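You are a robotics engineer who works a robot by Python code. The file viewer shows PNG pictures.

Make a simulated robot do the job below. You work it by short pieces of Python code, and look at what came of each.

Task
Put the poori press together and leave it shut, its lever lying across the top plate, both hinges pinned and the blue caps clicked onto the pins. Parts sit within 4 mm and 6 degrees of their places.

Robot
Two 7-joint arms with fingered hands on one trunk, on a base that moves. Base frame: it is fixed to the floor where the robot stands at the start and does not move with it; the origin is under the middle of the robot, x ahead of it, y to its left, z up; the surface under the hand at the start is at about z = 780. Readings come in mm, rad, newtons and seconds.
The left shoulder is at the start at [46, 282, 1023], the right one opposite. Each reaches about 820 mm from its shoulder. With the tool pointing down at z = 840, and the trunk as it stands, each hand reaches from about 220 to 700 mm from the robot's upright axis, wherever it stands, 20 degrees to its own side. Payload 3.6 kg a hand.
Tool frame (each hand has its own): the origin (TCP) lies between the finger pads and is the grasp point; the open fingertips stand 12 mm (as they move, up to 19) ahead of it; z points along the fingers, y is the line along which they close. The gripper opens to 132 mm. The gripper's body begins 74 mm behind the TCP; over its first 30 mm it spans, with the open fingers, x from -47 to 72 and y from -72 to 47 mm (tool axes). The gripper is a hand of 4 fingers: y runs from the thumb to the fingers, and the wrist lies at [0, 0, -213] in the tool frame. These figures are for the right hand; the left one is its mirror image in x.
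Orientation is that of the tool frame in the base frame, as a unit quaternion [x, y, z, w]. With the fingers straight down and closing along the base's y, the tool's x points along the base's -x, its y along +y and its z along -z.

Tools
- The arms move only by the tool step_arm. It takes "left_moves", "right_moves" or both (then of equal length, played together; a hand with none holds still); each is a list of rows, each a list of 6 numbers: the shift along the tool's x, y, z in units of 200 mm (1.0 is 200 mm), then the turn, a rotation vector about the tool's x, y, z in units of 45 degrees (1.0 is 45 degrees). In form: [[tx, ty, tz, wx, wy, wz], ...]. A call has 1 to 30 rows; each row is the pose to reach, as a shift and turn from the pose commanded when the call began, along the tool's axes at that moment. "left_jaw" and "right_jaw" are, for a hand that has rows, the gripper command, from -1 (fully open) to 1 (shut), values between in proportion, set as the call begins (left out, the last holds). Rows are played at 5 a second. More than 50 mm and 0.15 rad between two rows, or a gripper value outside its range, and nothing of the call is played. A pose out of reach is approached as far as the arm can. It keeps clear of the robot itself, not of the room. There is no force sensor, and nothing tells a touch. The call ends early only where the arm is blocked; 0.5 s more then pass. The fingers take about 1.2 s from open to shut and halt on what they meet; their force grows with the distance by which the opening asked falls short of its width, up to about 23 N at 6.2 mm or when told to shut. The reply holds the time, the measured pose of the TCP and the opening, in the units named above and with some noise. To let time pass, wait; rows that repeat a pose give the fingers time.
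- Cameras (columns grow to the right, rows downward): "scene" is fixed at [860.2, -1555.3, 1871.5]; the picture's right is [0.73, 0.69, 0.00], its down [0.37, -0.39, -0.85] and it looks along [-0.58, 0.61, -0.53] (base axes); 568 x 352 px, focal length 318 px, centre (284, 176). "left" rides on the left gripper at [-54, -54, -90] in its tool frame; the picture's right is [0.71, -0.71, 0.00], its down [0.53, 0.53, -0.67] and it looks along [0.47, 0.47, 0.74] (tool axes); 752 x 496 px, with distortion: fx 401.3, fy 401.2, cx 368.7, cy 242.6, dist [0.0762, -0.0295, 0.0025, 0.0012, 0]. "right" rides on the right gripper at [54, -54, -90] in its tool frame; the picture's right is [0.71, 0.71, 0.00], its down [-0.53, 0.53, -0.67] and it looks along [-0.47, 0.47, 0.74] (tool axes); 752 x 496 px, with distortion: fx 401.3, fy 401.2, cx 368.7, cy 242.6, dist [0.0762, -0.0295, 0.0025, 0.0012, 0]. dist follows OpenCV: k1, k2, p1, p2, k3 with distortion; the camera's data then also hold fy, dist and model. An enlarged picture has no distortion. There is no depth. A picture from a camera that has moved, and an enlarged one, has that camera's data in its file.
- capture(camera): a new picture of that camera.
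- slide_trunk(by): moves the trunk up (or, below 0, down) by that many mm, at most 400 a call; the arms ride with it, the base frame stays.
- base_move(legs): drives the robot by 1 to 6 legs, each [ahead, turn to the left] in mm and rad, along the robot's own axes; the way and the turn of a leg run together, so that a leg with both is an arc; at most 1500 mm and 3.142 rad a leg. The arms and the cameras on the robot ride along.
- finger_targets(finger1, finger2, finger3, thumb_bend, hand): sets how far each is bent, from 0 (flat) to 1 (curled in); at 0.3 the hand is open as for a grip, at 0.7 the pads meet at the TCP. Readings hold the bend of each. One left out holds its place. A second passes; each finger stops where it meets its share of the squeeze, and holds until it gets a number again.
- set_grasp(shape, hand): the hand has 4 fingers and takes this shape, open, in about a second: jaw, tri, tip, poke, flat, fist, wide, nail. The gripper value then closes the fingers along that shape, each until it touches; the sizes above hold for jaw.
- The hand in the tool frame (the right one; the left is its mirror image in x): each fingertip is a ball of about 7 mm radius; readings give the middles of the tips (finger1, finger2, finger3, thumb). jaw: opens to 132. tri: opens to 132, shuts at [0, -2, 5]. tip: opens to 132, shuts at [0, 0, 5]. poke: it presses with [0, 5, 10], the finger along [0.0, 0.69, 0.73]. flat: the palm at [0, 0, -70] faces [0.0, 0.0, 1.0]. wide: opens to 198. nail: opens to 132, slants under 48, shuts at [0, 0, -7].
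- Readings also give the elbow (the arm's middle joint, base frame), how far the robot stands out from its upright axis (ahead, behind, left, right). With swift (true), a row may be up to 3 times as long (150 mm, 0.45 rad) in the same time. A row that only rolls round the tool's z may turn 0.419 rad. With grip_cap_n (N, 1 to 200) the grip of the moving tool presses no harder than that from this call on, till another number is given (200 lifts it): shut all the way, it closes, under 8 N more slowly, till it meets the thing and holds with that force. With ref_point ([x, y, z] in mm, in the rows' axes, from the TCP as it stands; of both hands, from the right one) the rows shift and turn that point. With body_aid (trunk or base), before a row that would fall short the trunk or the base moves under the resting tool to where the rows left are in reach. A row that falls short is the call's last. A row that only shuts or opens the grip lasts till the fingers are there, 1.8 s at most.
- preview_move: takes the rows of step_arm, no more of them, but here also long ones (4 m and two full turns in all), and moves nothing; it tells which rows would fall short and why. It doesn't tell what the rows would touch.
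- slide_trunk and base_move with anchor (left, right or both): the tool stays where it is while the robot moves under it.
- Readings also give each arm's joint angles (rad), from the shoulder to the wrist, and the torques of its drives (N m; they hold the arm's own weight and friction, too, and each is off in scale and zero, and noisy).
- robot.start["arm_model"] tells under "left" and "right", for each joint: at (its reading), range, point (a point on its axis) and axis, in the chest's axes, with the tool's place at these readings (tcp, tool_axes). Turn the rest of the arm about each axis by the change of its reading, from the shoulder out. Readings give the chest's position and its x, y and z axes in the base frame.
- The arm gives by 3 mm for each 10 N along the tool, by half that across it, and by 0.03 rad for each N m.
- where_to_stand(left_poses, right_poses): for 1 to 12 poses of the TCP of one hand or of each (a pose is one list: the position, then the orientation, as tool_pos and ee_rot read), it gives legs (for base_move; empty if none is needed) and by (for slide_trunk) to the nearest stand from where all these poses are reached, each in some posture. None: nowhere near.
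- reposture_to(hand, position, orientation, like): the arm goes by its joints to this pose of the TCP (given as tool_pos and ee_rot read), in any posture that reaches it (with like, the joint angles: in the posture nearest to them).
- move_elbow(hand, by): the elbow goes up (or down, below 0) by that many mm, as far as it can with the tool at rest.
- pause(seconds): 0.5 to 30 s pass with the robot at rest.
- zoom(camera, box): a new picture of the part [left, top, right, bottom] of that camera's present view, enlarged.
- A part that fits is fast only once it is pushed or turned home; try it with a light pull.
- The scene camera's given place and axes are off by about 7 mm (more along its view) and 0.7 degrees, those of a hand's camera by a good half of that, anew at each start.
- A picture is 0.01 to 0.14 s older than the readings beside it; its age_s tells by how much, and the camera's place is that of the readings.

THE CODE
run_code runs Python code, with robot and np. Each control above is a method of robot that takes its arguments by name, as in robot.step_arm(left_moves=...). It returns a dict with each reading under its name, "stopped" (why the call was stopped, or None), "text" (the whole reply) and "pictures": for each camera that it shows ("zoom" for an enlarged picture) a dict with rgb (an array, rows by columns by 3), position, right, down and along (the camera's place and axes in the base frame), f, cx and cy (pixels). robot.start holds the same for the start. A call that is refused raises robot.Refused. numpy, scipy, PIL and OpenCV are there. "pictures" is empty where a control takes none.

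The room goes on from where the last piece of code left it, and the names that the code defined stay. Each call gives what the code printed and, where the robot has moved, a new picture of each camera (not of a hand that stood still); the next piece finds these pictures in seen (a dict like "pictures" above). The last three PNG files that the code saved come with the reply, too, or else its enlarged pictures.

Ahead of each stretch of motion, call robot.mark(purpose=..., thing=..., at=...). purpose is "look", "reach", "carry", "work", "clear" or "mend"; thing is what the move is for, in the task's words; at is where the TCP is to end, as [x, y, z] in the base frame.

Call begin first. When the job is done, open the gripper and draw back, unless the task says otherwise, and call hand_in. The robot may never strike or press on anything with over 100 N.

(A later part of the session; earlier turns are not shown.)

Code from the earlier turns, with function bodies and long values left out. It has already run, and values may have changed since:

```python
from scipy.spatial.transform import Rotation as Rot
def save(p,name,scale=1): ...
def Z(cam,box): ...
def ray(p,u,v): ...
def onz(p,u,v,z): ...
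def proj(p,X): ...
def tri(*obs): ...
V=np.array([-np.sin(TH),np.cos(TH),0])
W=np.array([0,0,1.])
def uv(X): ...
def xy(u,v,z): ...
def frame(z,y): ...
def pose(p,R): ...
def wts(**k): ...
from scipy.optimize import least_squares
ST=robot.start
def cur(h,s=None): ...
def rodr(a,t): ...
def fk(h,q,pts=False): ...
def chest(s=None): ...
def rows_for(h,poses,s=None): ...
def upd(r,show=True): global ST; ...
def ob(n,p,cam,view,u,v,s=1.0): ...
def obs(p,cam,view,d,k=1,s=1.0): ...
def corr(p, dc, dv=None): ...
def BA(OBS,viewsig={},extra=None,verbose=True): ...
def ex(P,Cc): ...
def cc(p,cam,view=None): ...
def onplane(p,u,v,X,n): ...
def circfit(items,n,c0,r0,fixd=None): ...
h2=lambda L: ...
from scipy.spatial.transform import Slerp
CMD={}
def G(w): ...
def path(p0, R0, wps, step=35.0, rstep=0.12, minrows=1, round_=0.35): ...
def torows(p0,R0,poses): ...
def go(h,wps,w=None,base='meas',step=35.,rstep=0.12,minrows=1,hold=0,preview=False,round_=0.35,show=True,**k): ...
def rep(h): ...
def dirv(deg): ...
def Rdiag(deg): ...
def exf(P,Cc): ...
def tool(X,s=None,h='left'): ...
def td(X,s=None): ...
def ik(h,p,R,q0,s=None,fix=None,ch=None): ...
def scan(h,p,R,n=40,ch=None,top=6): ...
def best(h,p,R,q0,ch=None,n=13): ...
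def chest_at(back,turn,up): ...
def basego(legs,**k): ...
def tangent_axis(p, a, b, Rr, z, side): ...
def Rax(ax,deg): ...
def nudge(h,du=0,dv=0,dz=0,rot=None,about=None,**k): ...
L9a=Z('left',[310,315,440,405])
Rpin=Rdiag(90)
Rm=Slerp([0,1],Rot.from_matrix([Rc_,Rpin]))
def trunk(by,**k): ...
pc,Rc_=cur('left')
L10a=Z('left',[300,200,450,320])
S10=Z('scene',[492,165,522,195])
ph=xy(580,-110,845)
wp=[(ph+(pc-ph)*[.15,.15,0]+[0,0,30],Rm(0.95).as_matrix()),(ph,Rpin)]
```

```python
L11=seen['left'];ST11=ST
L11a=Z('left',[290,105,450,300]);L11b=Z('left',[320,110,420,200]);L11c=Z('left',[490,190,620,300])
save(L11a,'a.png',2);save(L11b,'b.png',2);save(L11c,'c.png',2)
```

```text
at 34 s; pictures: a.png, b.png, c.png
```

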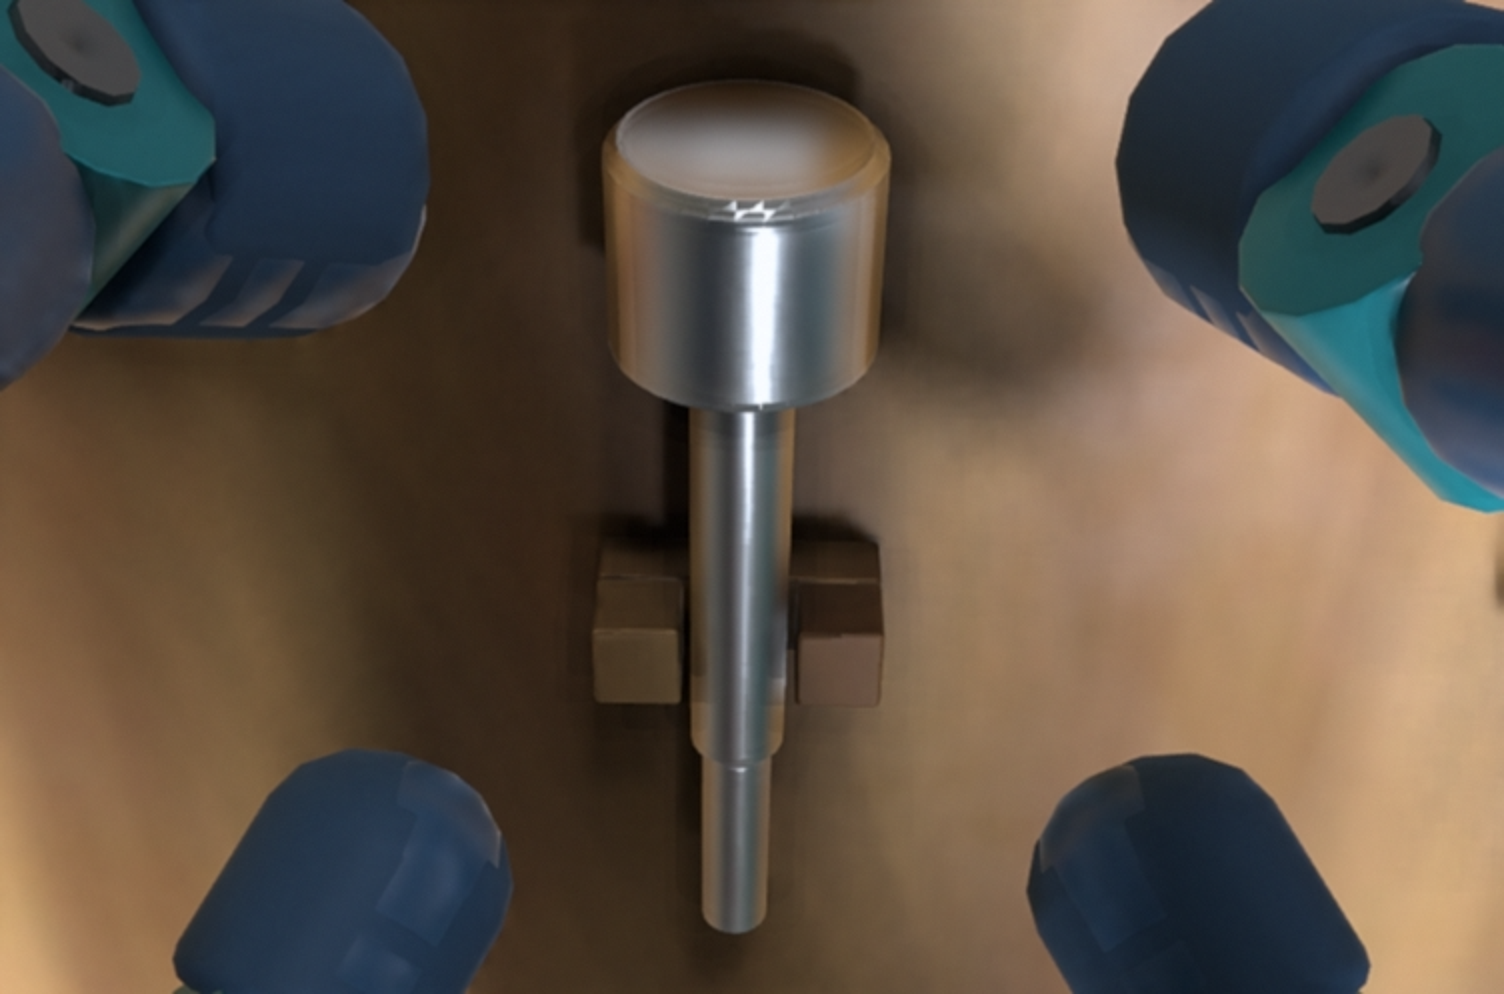

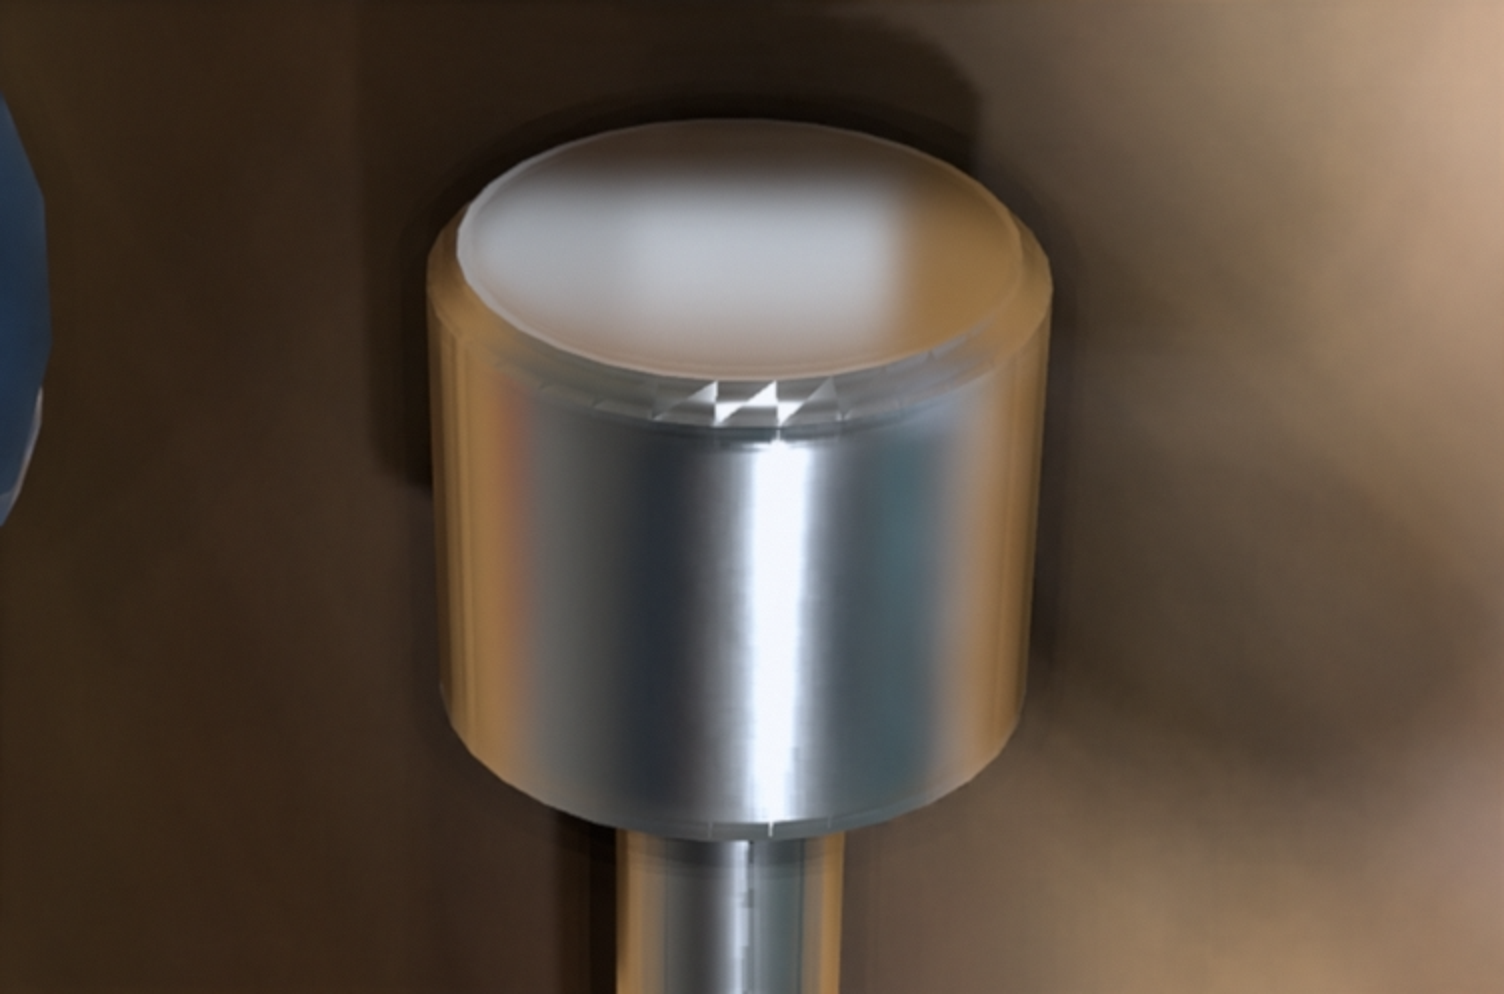

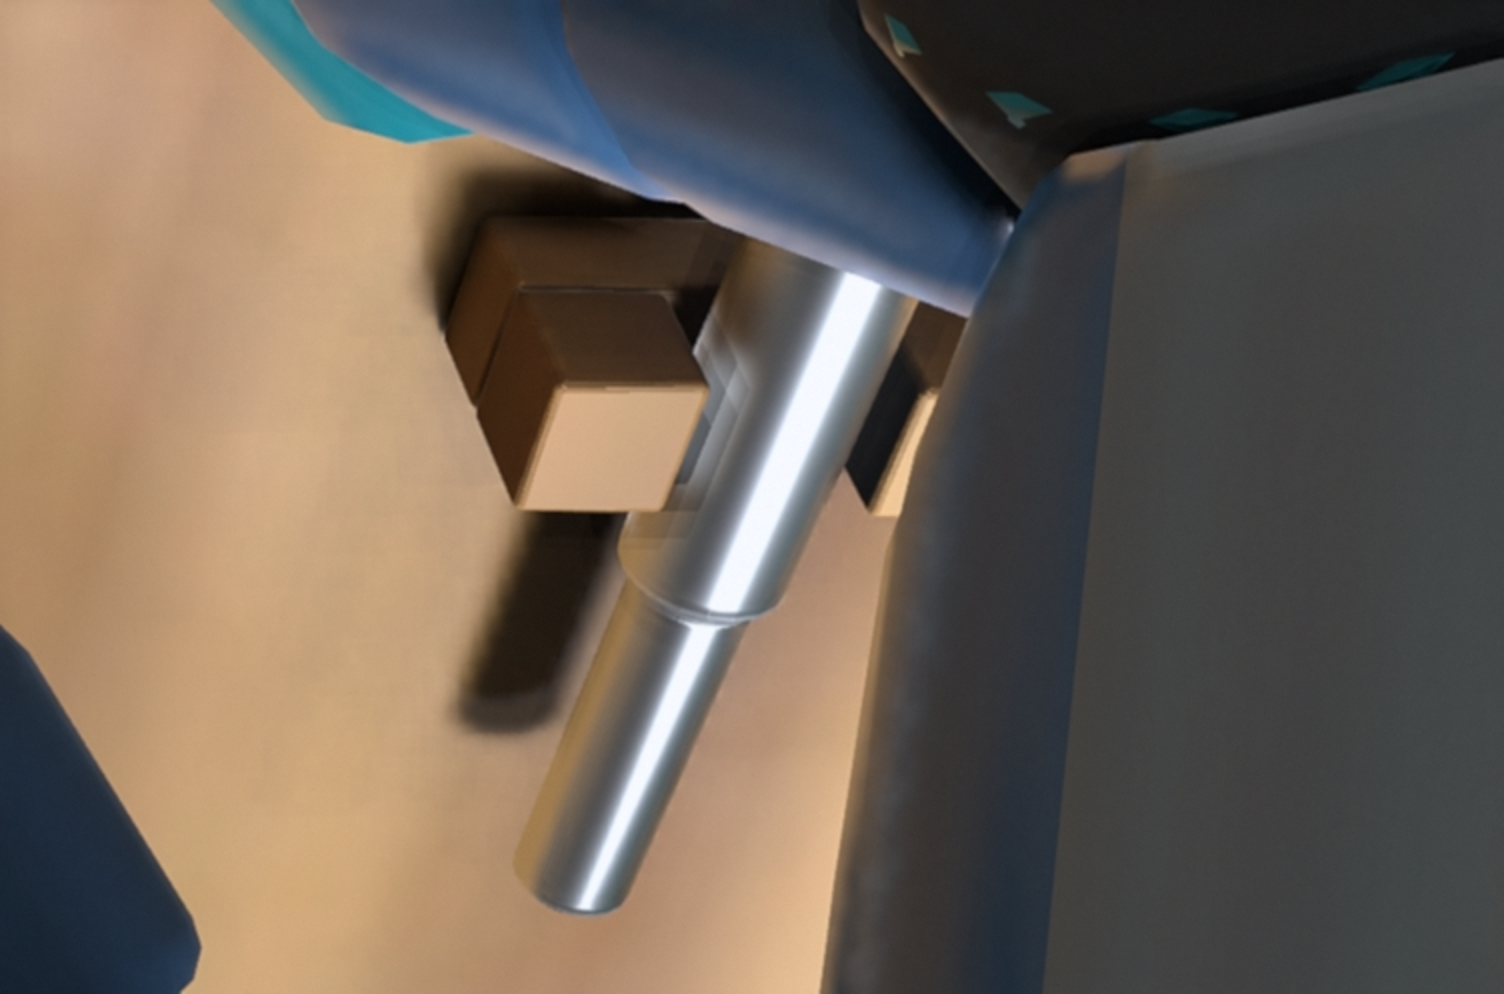

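```python
def axdir(az,el): return dirv(az)*np.cos(np.radians(el))+W*np.sin(np.radians(el))
def revres(items,X,a,D):
    r=[]
    for p,kind,key,pts in items:
        for u,v in pts:
            o,d=ray(p,u/2,v/2)
            if kind=='side':
                n=np.cross(d,a);n/=np.linalg.norm(n);r.append(abs((X-o)@n)-key(D))
            else:
                s,rr=key(D);c0=X+a*s;q=o+d*((c0-o)@a)/(d@a);e=q-c0;rad=np.linalg.norm(e)
                t=np.cross(a,e/rad);n=np.cross(d,t);n/=np.linalg.norm(n)
                r.append((rad-rr)*abs(n@e/rad))
    return r
A=cc(L11a,'left');B=cc(L11b,'left')
kRh=lambda D:D['Rh'];kRs=lambda D:D['Rs'];kRt=lambda D:D['Rt']
kRear=lambda D:(0,D['Rf']);kFront=lambda D:(D['Lh']-0.5,D['Rh']-0.1);kStep=lambda D:(D['Ls'],D['Rs']-0.2);kTip=lambda D:(D['L']-0.3,D['Rt']-0.2)
it11=[(B,'rim',kRear,[(457,245),(1021,250),(740,118),(740,377)]),(B,'side',kRh,[(428,300),(440,680),(1052,300),(1027,690)]),(B,'rim',kFront,[(735,832)]),
(B,'side',kRs,[(617,850),(843,850)]),(A,'side',kRs,[(689,420),(795,420),(692,730),(783,730)]),(A,'rim',kStep,[(737,765)]),(A,'side',kRt,[(702,780),(771,780),(703,900),(767,900)]),(A,'rim',kTip,[(735,932)])]
keys=['Rh','Rf','Rs','Rt','Lh','Ls','L']
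def f(x):
    D=dict(zip(keys,x[4:]));return revres(it11,x[:3],axdir(x[3],0),D)+[x[2]-(790+D['Rh'])]
s=least_squares(f,np.r_[xy(580,-118,800),90,10,9,4,3,16,57,80]);print(uv(s.x[:3]),s.x[3],dict(zip(keys,s.x[4:].round(2))),np.round(s.fun,2))
PD=dict(zip(keys,s.x[4:]));PX=s.x[:3].copy();PA=s.x[3]
print('head centre in hand',td(PX+dirv(PA)*PD['Lh']/2))
print('board edge',uv(onz(cc(L11,'left'),376,11,790)))
print('lever handle',[uv(onz(cc(L11,'left'),u,v,805)) for u,v in [(1,180),(40,235),(35,315),(1,290)]])
```

```text
[ 580.15 -116.42  800.04] 88.80118390568215 {'Rh': np.float64(10.04), 'Rf': np.float64(8.99), 'Rs': np.float64(4.01), 'Rt': np.float64(3.05), 'Lh': np.float64(16.3), 'Ls': np.float64(56.39), 'L': np.float64(79.16)} [ 0.02 -0.02 -0.   -0.01 -0.05 -0.    0.01  0.03 -0.    0.   -0.04  0.07  0.05 -0.05 -0.03 -0.    0.05  0.01 -0.04 -0.02 -0.    0.  ]
head centre in hand [ 1.63 -2.44 47.35]
board edge [ 577.86 -151.39  790.  ]
lever handle [array([714.37, -99.16, 805.  ]), array([714.82, -72.76, 805.  ]), array([744.72, -21.12, 805.  ]), array([750.  , -39.52, 805.  ])]
at 34 s; pictures: none, as the robot has not moved
```

```python
def trunk(by,**k):
    p0={h:cur(h)[0] for h in CMD};r=upd(robot.slide_trunk(by=by,**k),False)
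    for h in list(CMD): CMD[h]=cur(h)
    print('chest',uv(r['chest position']),r['chest axes'][0],r['stopped']);return r
r=trunk(-33);rep('left')
L12a=Z('left',[290,130,460,370]);L12b=Z('left',[310,140,440,270]);ST12=ST
save(L12a,'a.png',2);save(L12b,'b.png',2)
```

```text
chest [  60.85  486.02 1067.3 ] [0.1523, -0.9861, -0.0663] None
t 34.7 stopped None left uv [ 578.8  -111.28  814.  ] z [-0.0, -0.004, -1.0] y [0.708, 0.706, -0.003] w 53.8 bend [0.54, 0.54, 0.54, 0.54]
  err [0. 0. 0.] [0. 0. 0.]
  tips [[-33.2, 0.0, 5.1], [0.2, 33.9, 5.2], [34.1, 0.2, 5.2], [0.2, -34.0, 5.2]] 
  q [1.286, 0.892, -1.011, 0.407, -1.717, 1.511, -0.993] tq [15.28, 7.45, 1.84, -0.04, -0.23, -0.05, -0.01] elbow [ 488.33  164.85 1051.7 ] chest [  60.85  486.02 1067.3 ]
at 35 s; pictures: scene, right, left, a.png, b.png
```

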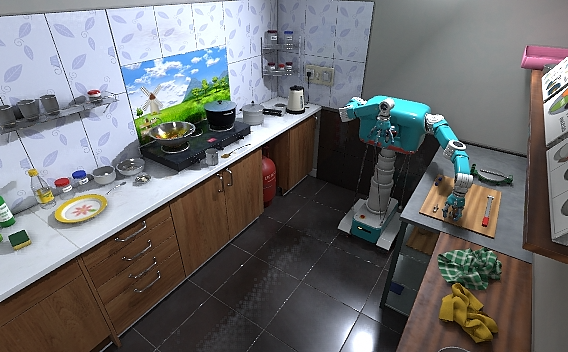

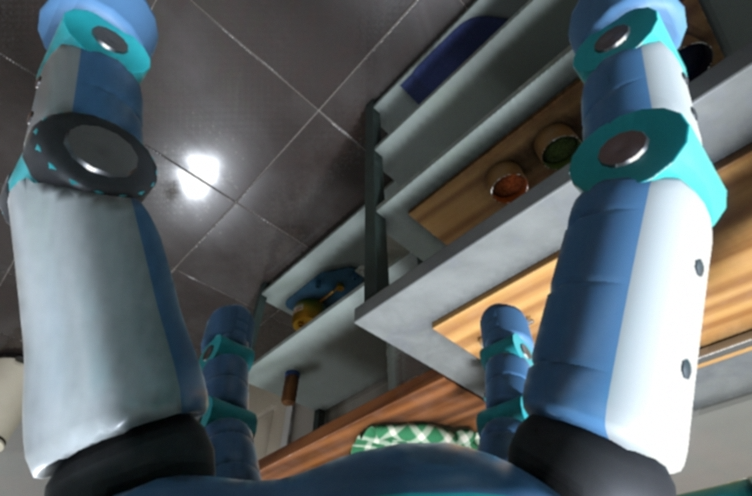

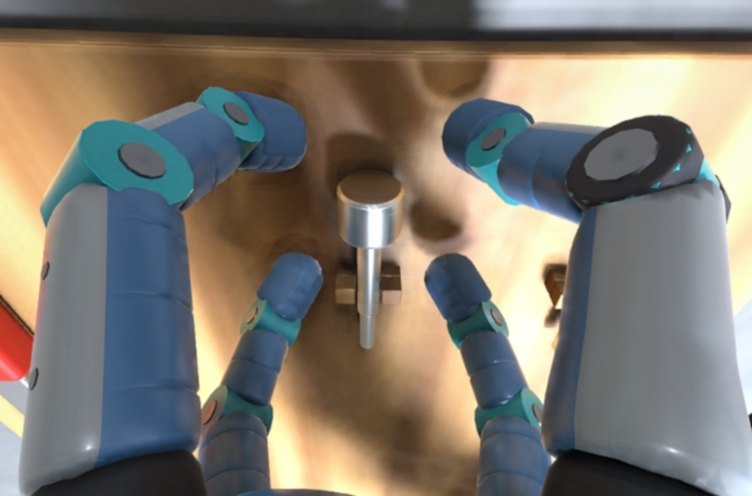

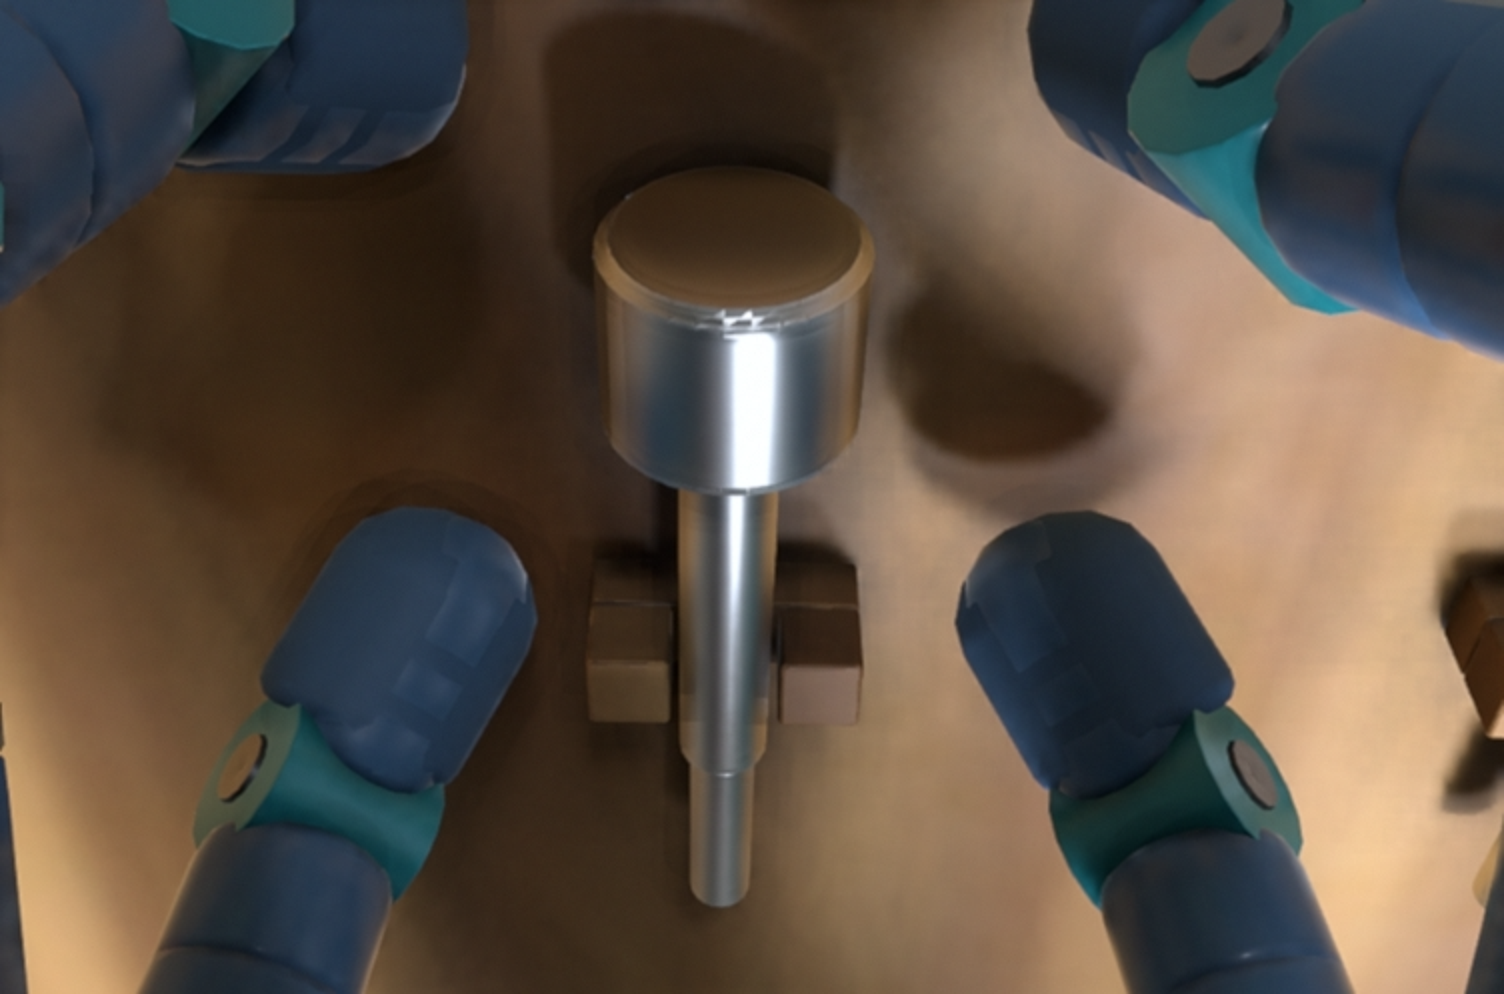

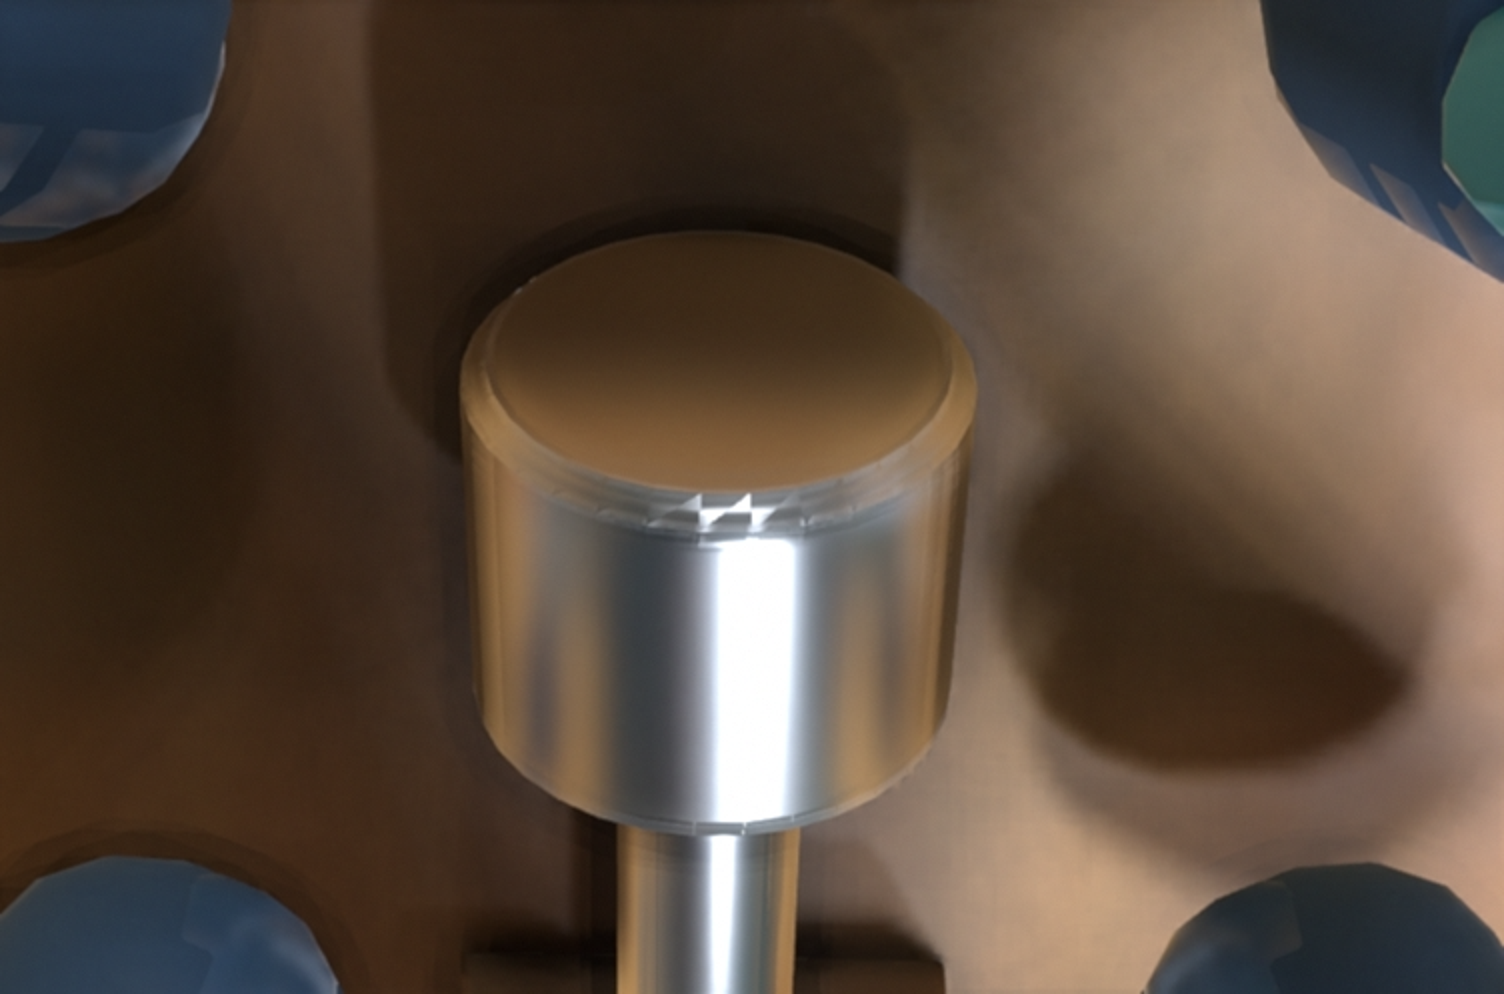

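```python
A=cc(L12a,'left');B=cc(L12b,'left')
it=[(B,'rim',kRear,[(483,362),(951,364),(718,230),(718,491)]),(B,'side',kRh,[(461,400),(473,690),(975,400),(953,690)]),(B,'rim',kFront,[(715,829)]),
(B,'side',kRs,[(617,850),(799,850)]),(A,'side',kRs,[(679,500),(778,500),(680,735),(766,735)]),(A,'rim',kStep,[(722,772)]),(A,'side',kRt,[(690,785),(754,785),(691,885),(749,885)]),(A,'rim',kTip,[(720,907)])]
def fitpin(it,X0,az0,el0=0,prior=None):
    def f(x):
        r=revres(it,x[:3],axdir(x[3],x[4]),PD)
        return r+(prior(x) if prior else [])
    s=least_squares(f,np.r_[X0,az0,el0]);a=axdir(s.x[3],s.x[4]);X=s.x[:3]
    print('rear',uv(X),'az,el',s.x[3:],'tip',uv(X+a*PD['L']),'head c in hand',td(X+a*8.15),'tip in hand',td(X+a*PD['L']),'res',np.abs(s.fun).max().round(2))
    return X,a,s.x[3],s.x[4]
X,a,az,el=fitpin(it,PX,PA)
```

```text
rear [ 579.46 -116.    800.85] az,el [88.81  0.  ] tip [581.1  -36.86 800.85] head c in hand [ 3.49 -0.83 13.14] tip in hand [74.49 -2.2  12.82] res 0.17
at 35 s; pictures: none, as the robot has not moved
```

```python
hc=X+a*8.15;p_,R_=cur('left')
d=hc+[0,0,4.8]-p_;print(uv(d))
r=nudge('left',*uv(d),rot=Rax(W,-1.1),step=5)
pc,Rc_=CMD['left']
r=go('left',[(pc,Rc_)],w=0,base='cmd',grip_cap_n=10)
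L13a=Z('left',[290,150,460,390]);save(L13a,'a.png',2)
```

```text
[ 0.83  3.43 -8.35]
t 35.7 stopped None left uv [ 580.92 -108.23  805.1 ] z [-0.003, -0.001, -1.0] y [0.721, 0.693, -0.003] w 53.8 bend [0.54, 0.54, 0.54, 0.54]
  err [ 1.29 -0.38 -0.55] [0.21 0.14 0.01]
  tips [[-33.2, 0.0, 5.1], [0.2, 33.9, 5.2], [34.1, 0.2, 5.2], [0.2, -34.0, 5.2]] 
  q [1.26, 0.906, -1.007, 0.442, -1.712, 1.501, -0.998] tq [15.18, 7.77, 1.67, -0.01, -0.13, 0.01, 0.0] elbow [ 496.68  169.54 1043.2 ] chest [  60.82  485.82 1067.2 ]
t 37.6 stopped None left uv [ 580.9  -108.33  804.8 ] z [-0.003, -0.001, -1.0] y [0.721, 0.693, -0.003] w 18.6 bend [0.64, 0.64, 0.65, 0.65]
  err [ 1.27 -0.48 -0.85] [0.21 0.14 0.01]
  tips [[-16.8, 0.5, 5.0], [-0.5, 17.3, 5.0], [15.8, 0.0, 5.3], [0.1, -14.6, 5.3]] 
  q [1.26, 0.904, -1.007, 0.442, -1.712, 1.501, -0.998] tq [15.26, 8.06, 1.75, 0.2, -0.19, -0.01, 0.06] elbow [ 499.02  171.64 1043.6 ] chest [  60.9  485.7 1067.2]
at 38 s; pictures: scene, left, a.png
```

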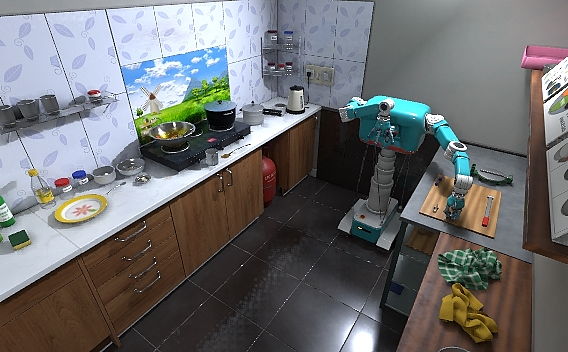

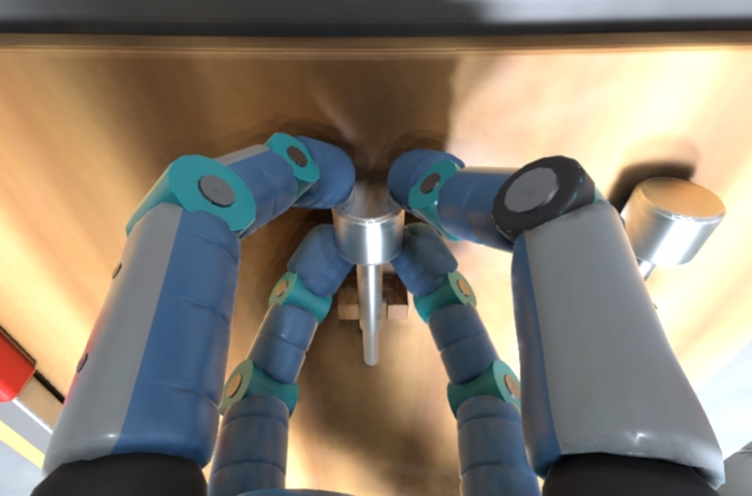

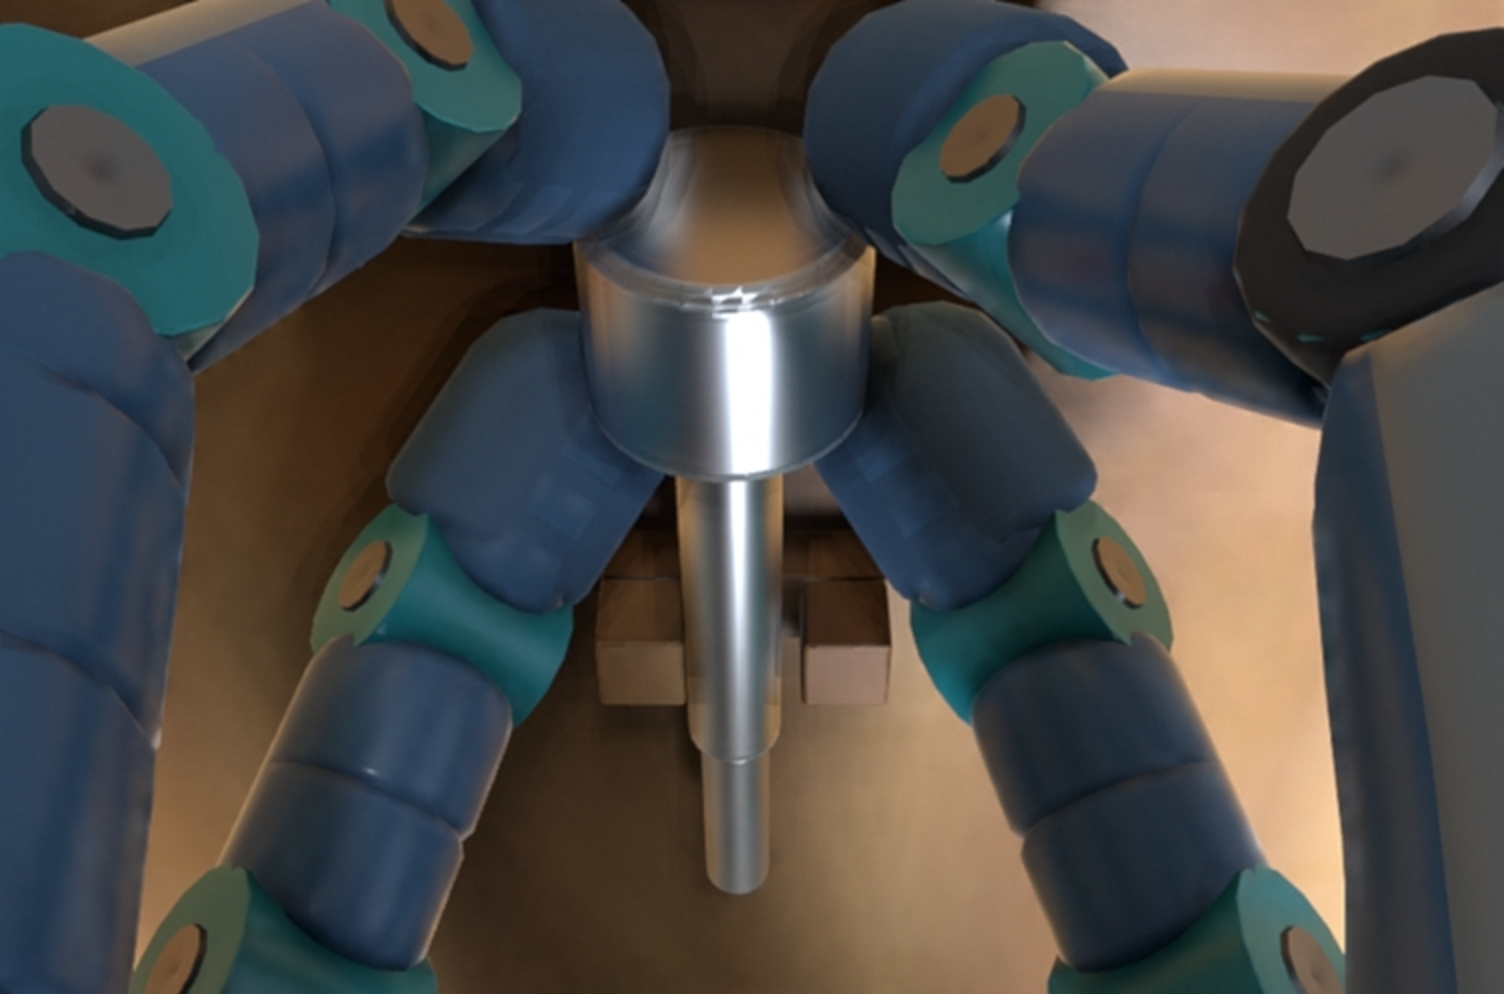

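```python
robot.mark(purpose='carry',thing='hinge pin',at=[float(x) for x in xy(831,370,829)])
r=trunk(40);rep('left')
L14a=Z('left',[290,150,460,390]);L14b=Z('left',[310,160,440,290]);save(L14a,'a.png',2);save(L14b,'b.png',2)
```

```text
chest [  59.83  490.19 1107.9 ] [0.1525, -0.9872, -0.0457] None
t 38.9 stopped None left uv [ 579.78 -107.3   846.1 ] z [0.005, -0.003, -1.0] y [0.72, 0.694, 0.002] w 18.4 bend [0.64, 0.64, 0.65, 0.65]
  err [0. 0. 0.] [0. 0. 0.]
  tips [[-16.8, 0.5, 5.0], [-0.5, 17.3, 5.0], [15.8, 0.0, 5.3], [0.1, -14.6, 5.3]] 
  q [1.304, 0.857, -1.208, 0.325, -1.55, 1.457, -1.052] tq [15.94, 6.91, 3.35, -1.22, -0.7, 0.03, 0.03] elbow [ 482.14  162.9  1092.7 ] chest [  59.83  490.19 1107.9 ]
at 39 s; pictures: scene, right, left, a.png, b.png
```

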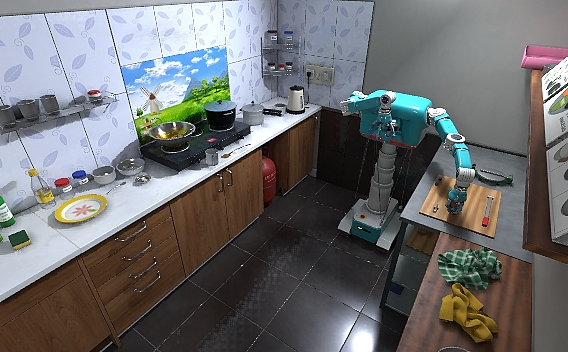

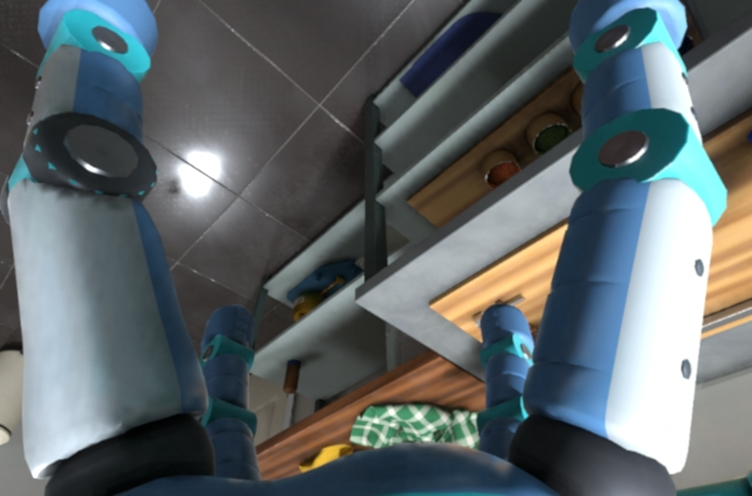

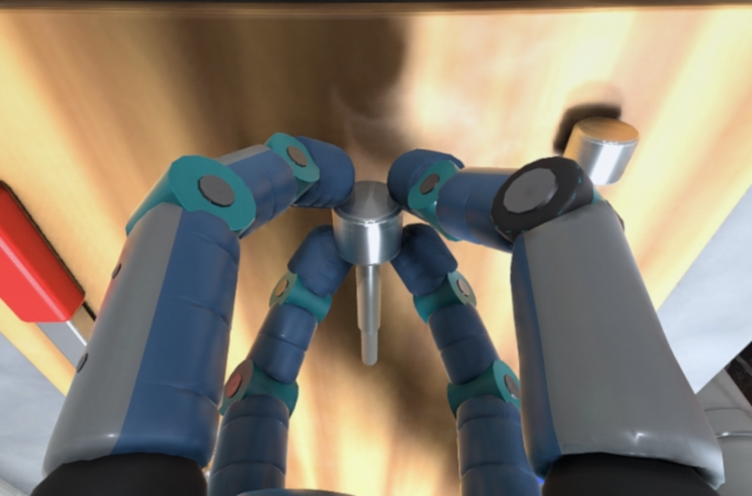

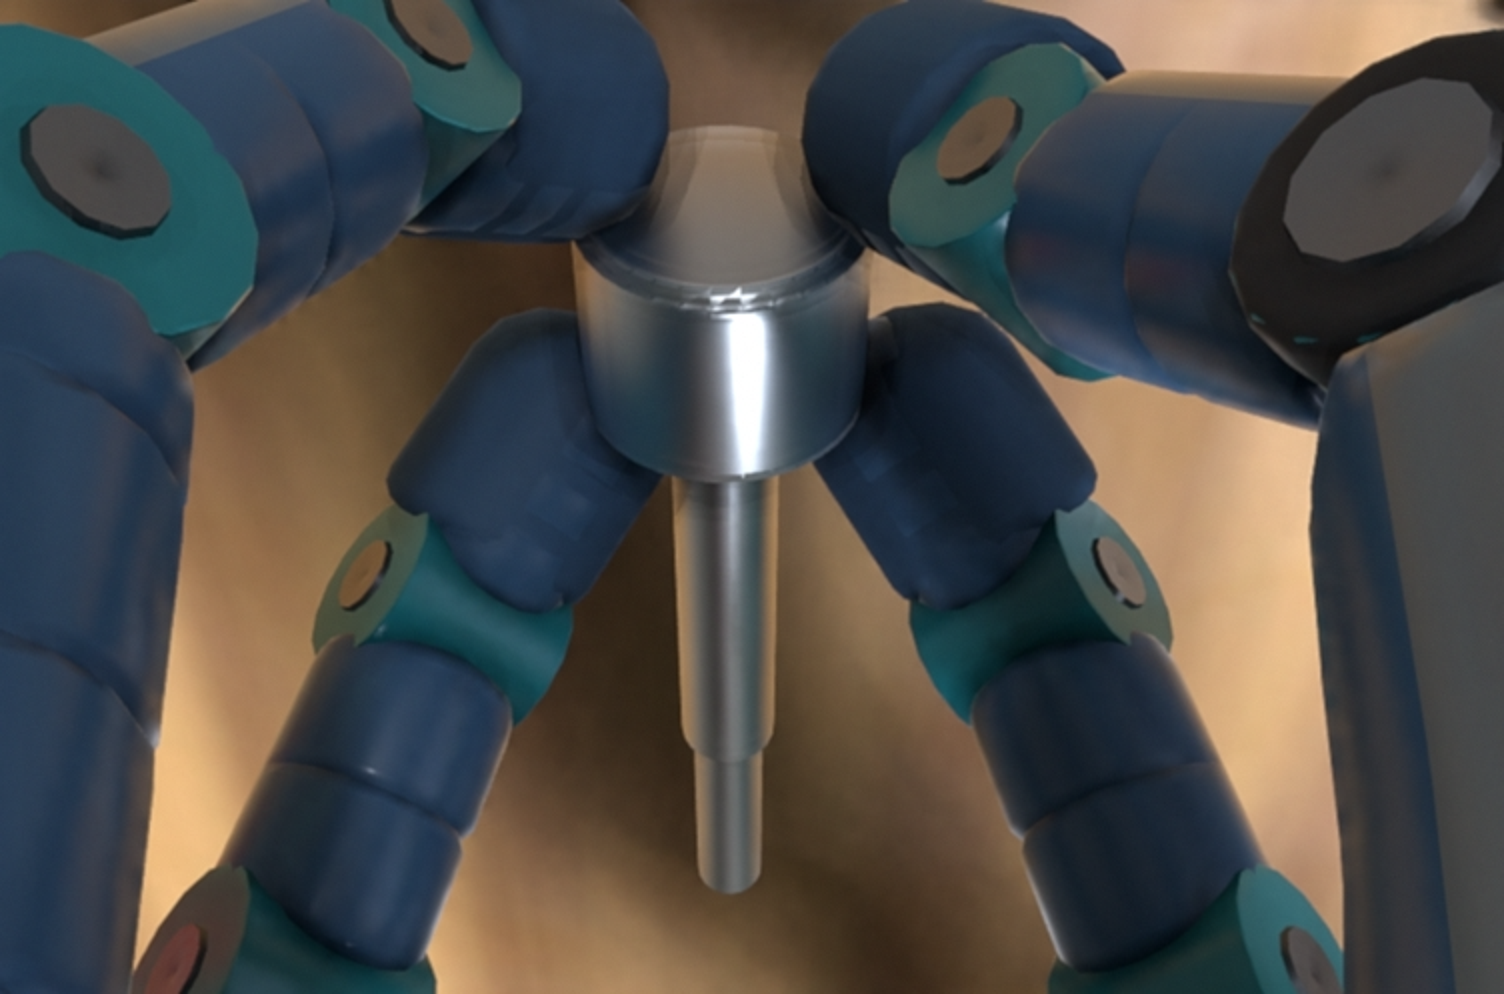

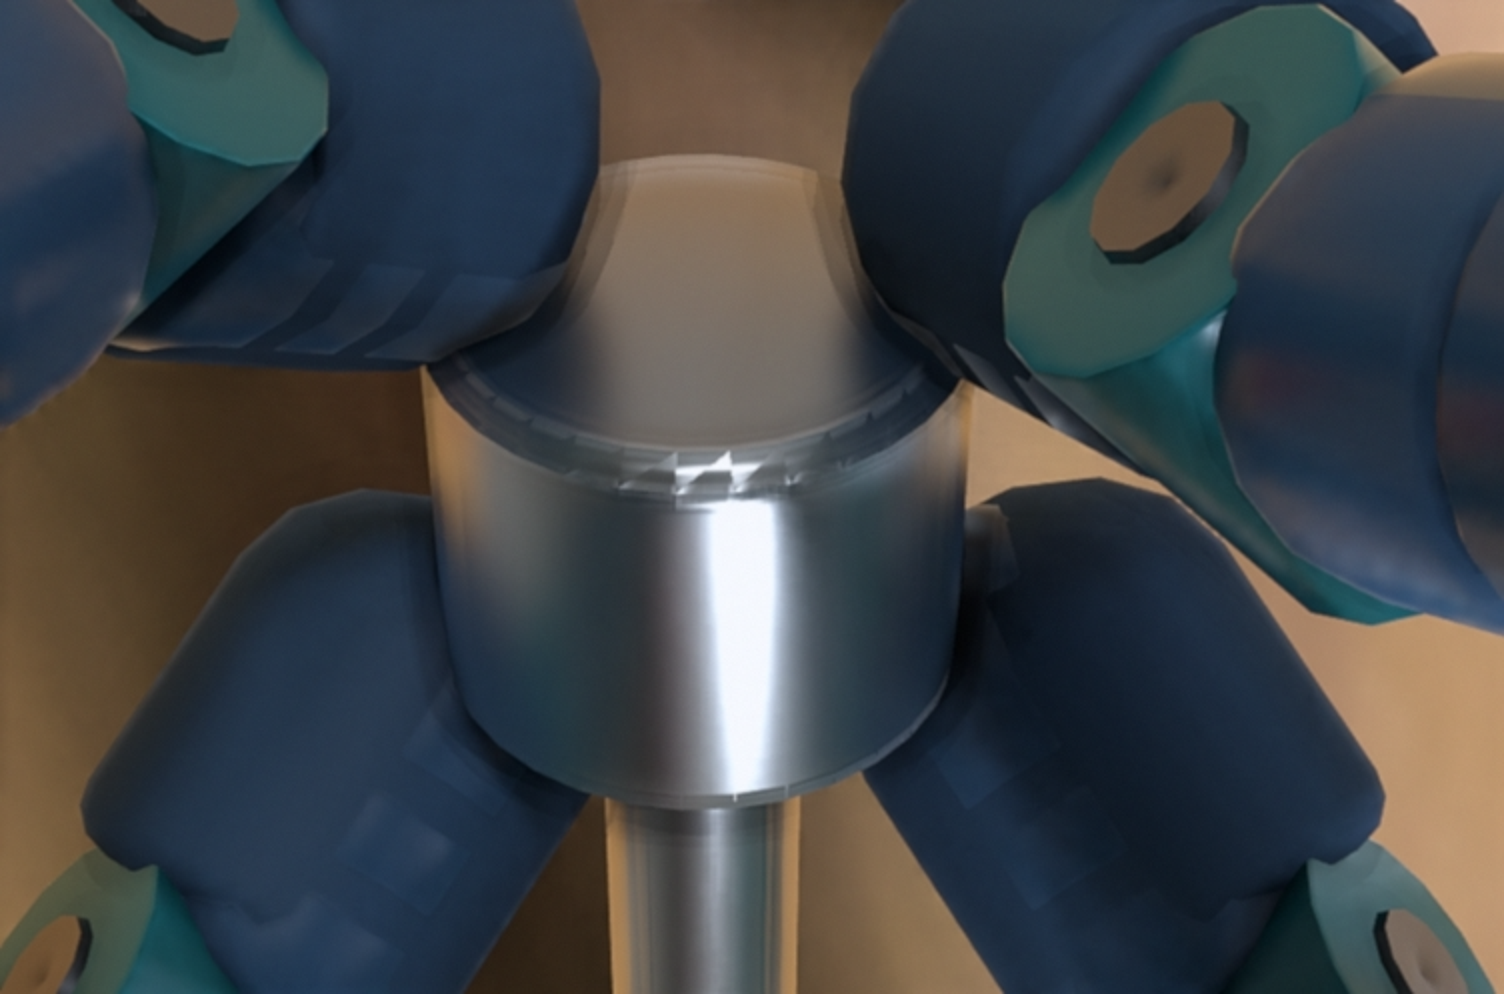

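```python
A=cc(L14a,'left');B=cc(L14b,'left')
it=[(B,'rim',kRear,[(700,153),(700,449)]),(B,'side',kRh,[(423,400),(432,490),(971,400),(966,500)]),(B,'rim',kFront,[(703,801)]),
(B,'side',kRs,[(606,820),(800,820)]),(A,'side',kRs,[(672,490),(779,490),(682,720),(774,720)]),(A,'rim',kStep,[(728,761)]),(A,'side',kRt,[(695,775),(762,775),(698,870),(761,870)]),(A,'rim',kTip,[(730,893)])]
X,a,az,el=fitpin(it,cur('left')[0]-8*V-5*W,89)
p_,R_=cur('left');tipT=R_.T@(X+a*PD['L']-p_);aT=R_.T@a;print(tipT,aT)
def align(a,b):
    v=np.cross(a,b);n=np.linalg.norm(v)
    return np.eye(3) if n<1e-9 else Rot.from_rotvec(v/n*np.arctan2(n,a@b)).as_matrix()
HA=dirv(91.2);HL=xy(830.6,448.5,823.5)
R1=Rdiag(91.2);R1=align(R1@aT,HA)@R1
tg=HL-HA*14-R1@tipT;print(uv(tg))
mid=(p_+tg)/2+[0,0,20]
go('left',[(tg-HA*45+[0,0,18],R1),(tg,R1),(tg+HA*60,R1)],step=38,preview=True)
r=go('left',[(tg-HA*45+[0,0,18],R1),(tg,R1)],step=36)
```

```text
rear [ 579.56 -115.47  840.93] az,el [88.93 -0.18] tip [581.04 -36.33 840.68] head c in hand [-0.01  0.09  5.19] tip in hand [71.    0.04  5.22] res 0.07
[50.23 50.18  5.22] [0.71 0.71 0.  ]
[832.47 363.52 828.69]
19 rows: every row is in reach
left fingertips at the last pose, as now bent (base frame): [[751.0, 565.0, 822.0], [746.0, 589.0, 822.0], [724.0, 583.0, 822.0], [729.0, 562.0, 822.0]]
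t 43.0 stopped None left uv [834.34 363.78 827.6 ] z [0.001, 0.006, -1.0] y [0.696, 0.718, 0.005] w 18.2 bend [0.64, 0.64, 0.65, 0.65]
  err [ 1.87  0.26 -1.09] [ 0.34 -0.06 -0.35]
  tips [[-16.8, 0.5, 5.0], [-0.5, 17.3, 5.0], [15.4, 0.2, 4.8], [-1.0, -14.3, 4.4]] 
  q [0.396, 2.063, -1.613, 1.347, -0.436, 0.777, -1.881] tq [1.0, 15.61, 1.02, -3.89, -0.22, 0.02, 0.07] elbow [ 630.88  449.07 1229.1 ] chest [  60.42  490.59 1107.8 ]
at 43 s; pictures: scene, left
```

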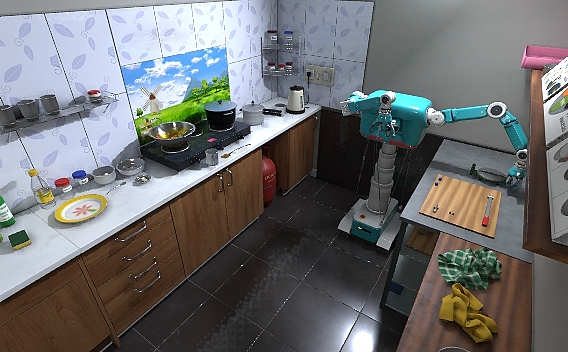

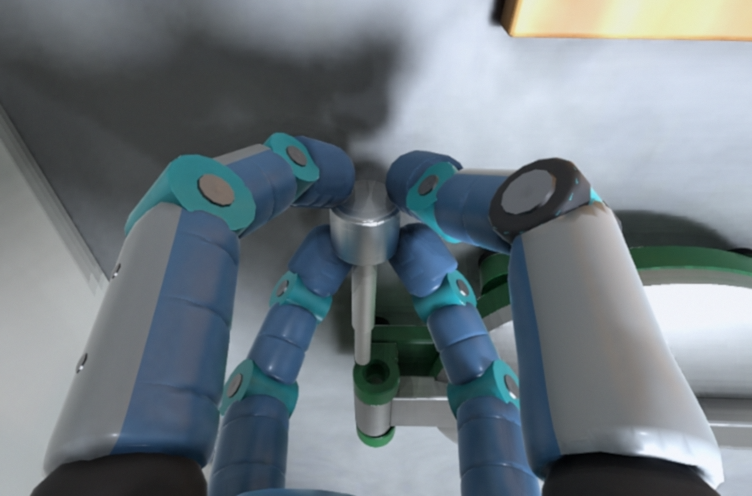

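```python
L15a=Z('left',[290,150,460,390]);L15b=Z('left',[310,160,440,290]);L15c=Z('left',[310,310,440,455]);ST15=ST
save(L15a,'a.png',2);save(L15b,'b.png',2);save(L15c,'c.png',2)
```

```text
at 43 s; pictures: a.png, b.png, c.png
```

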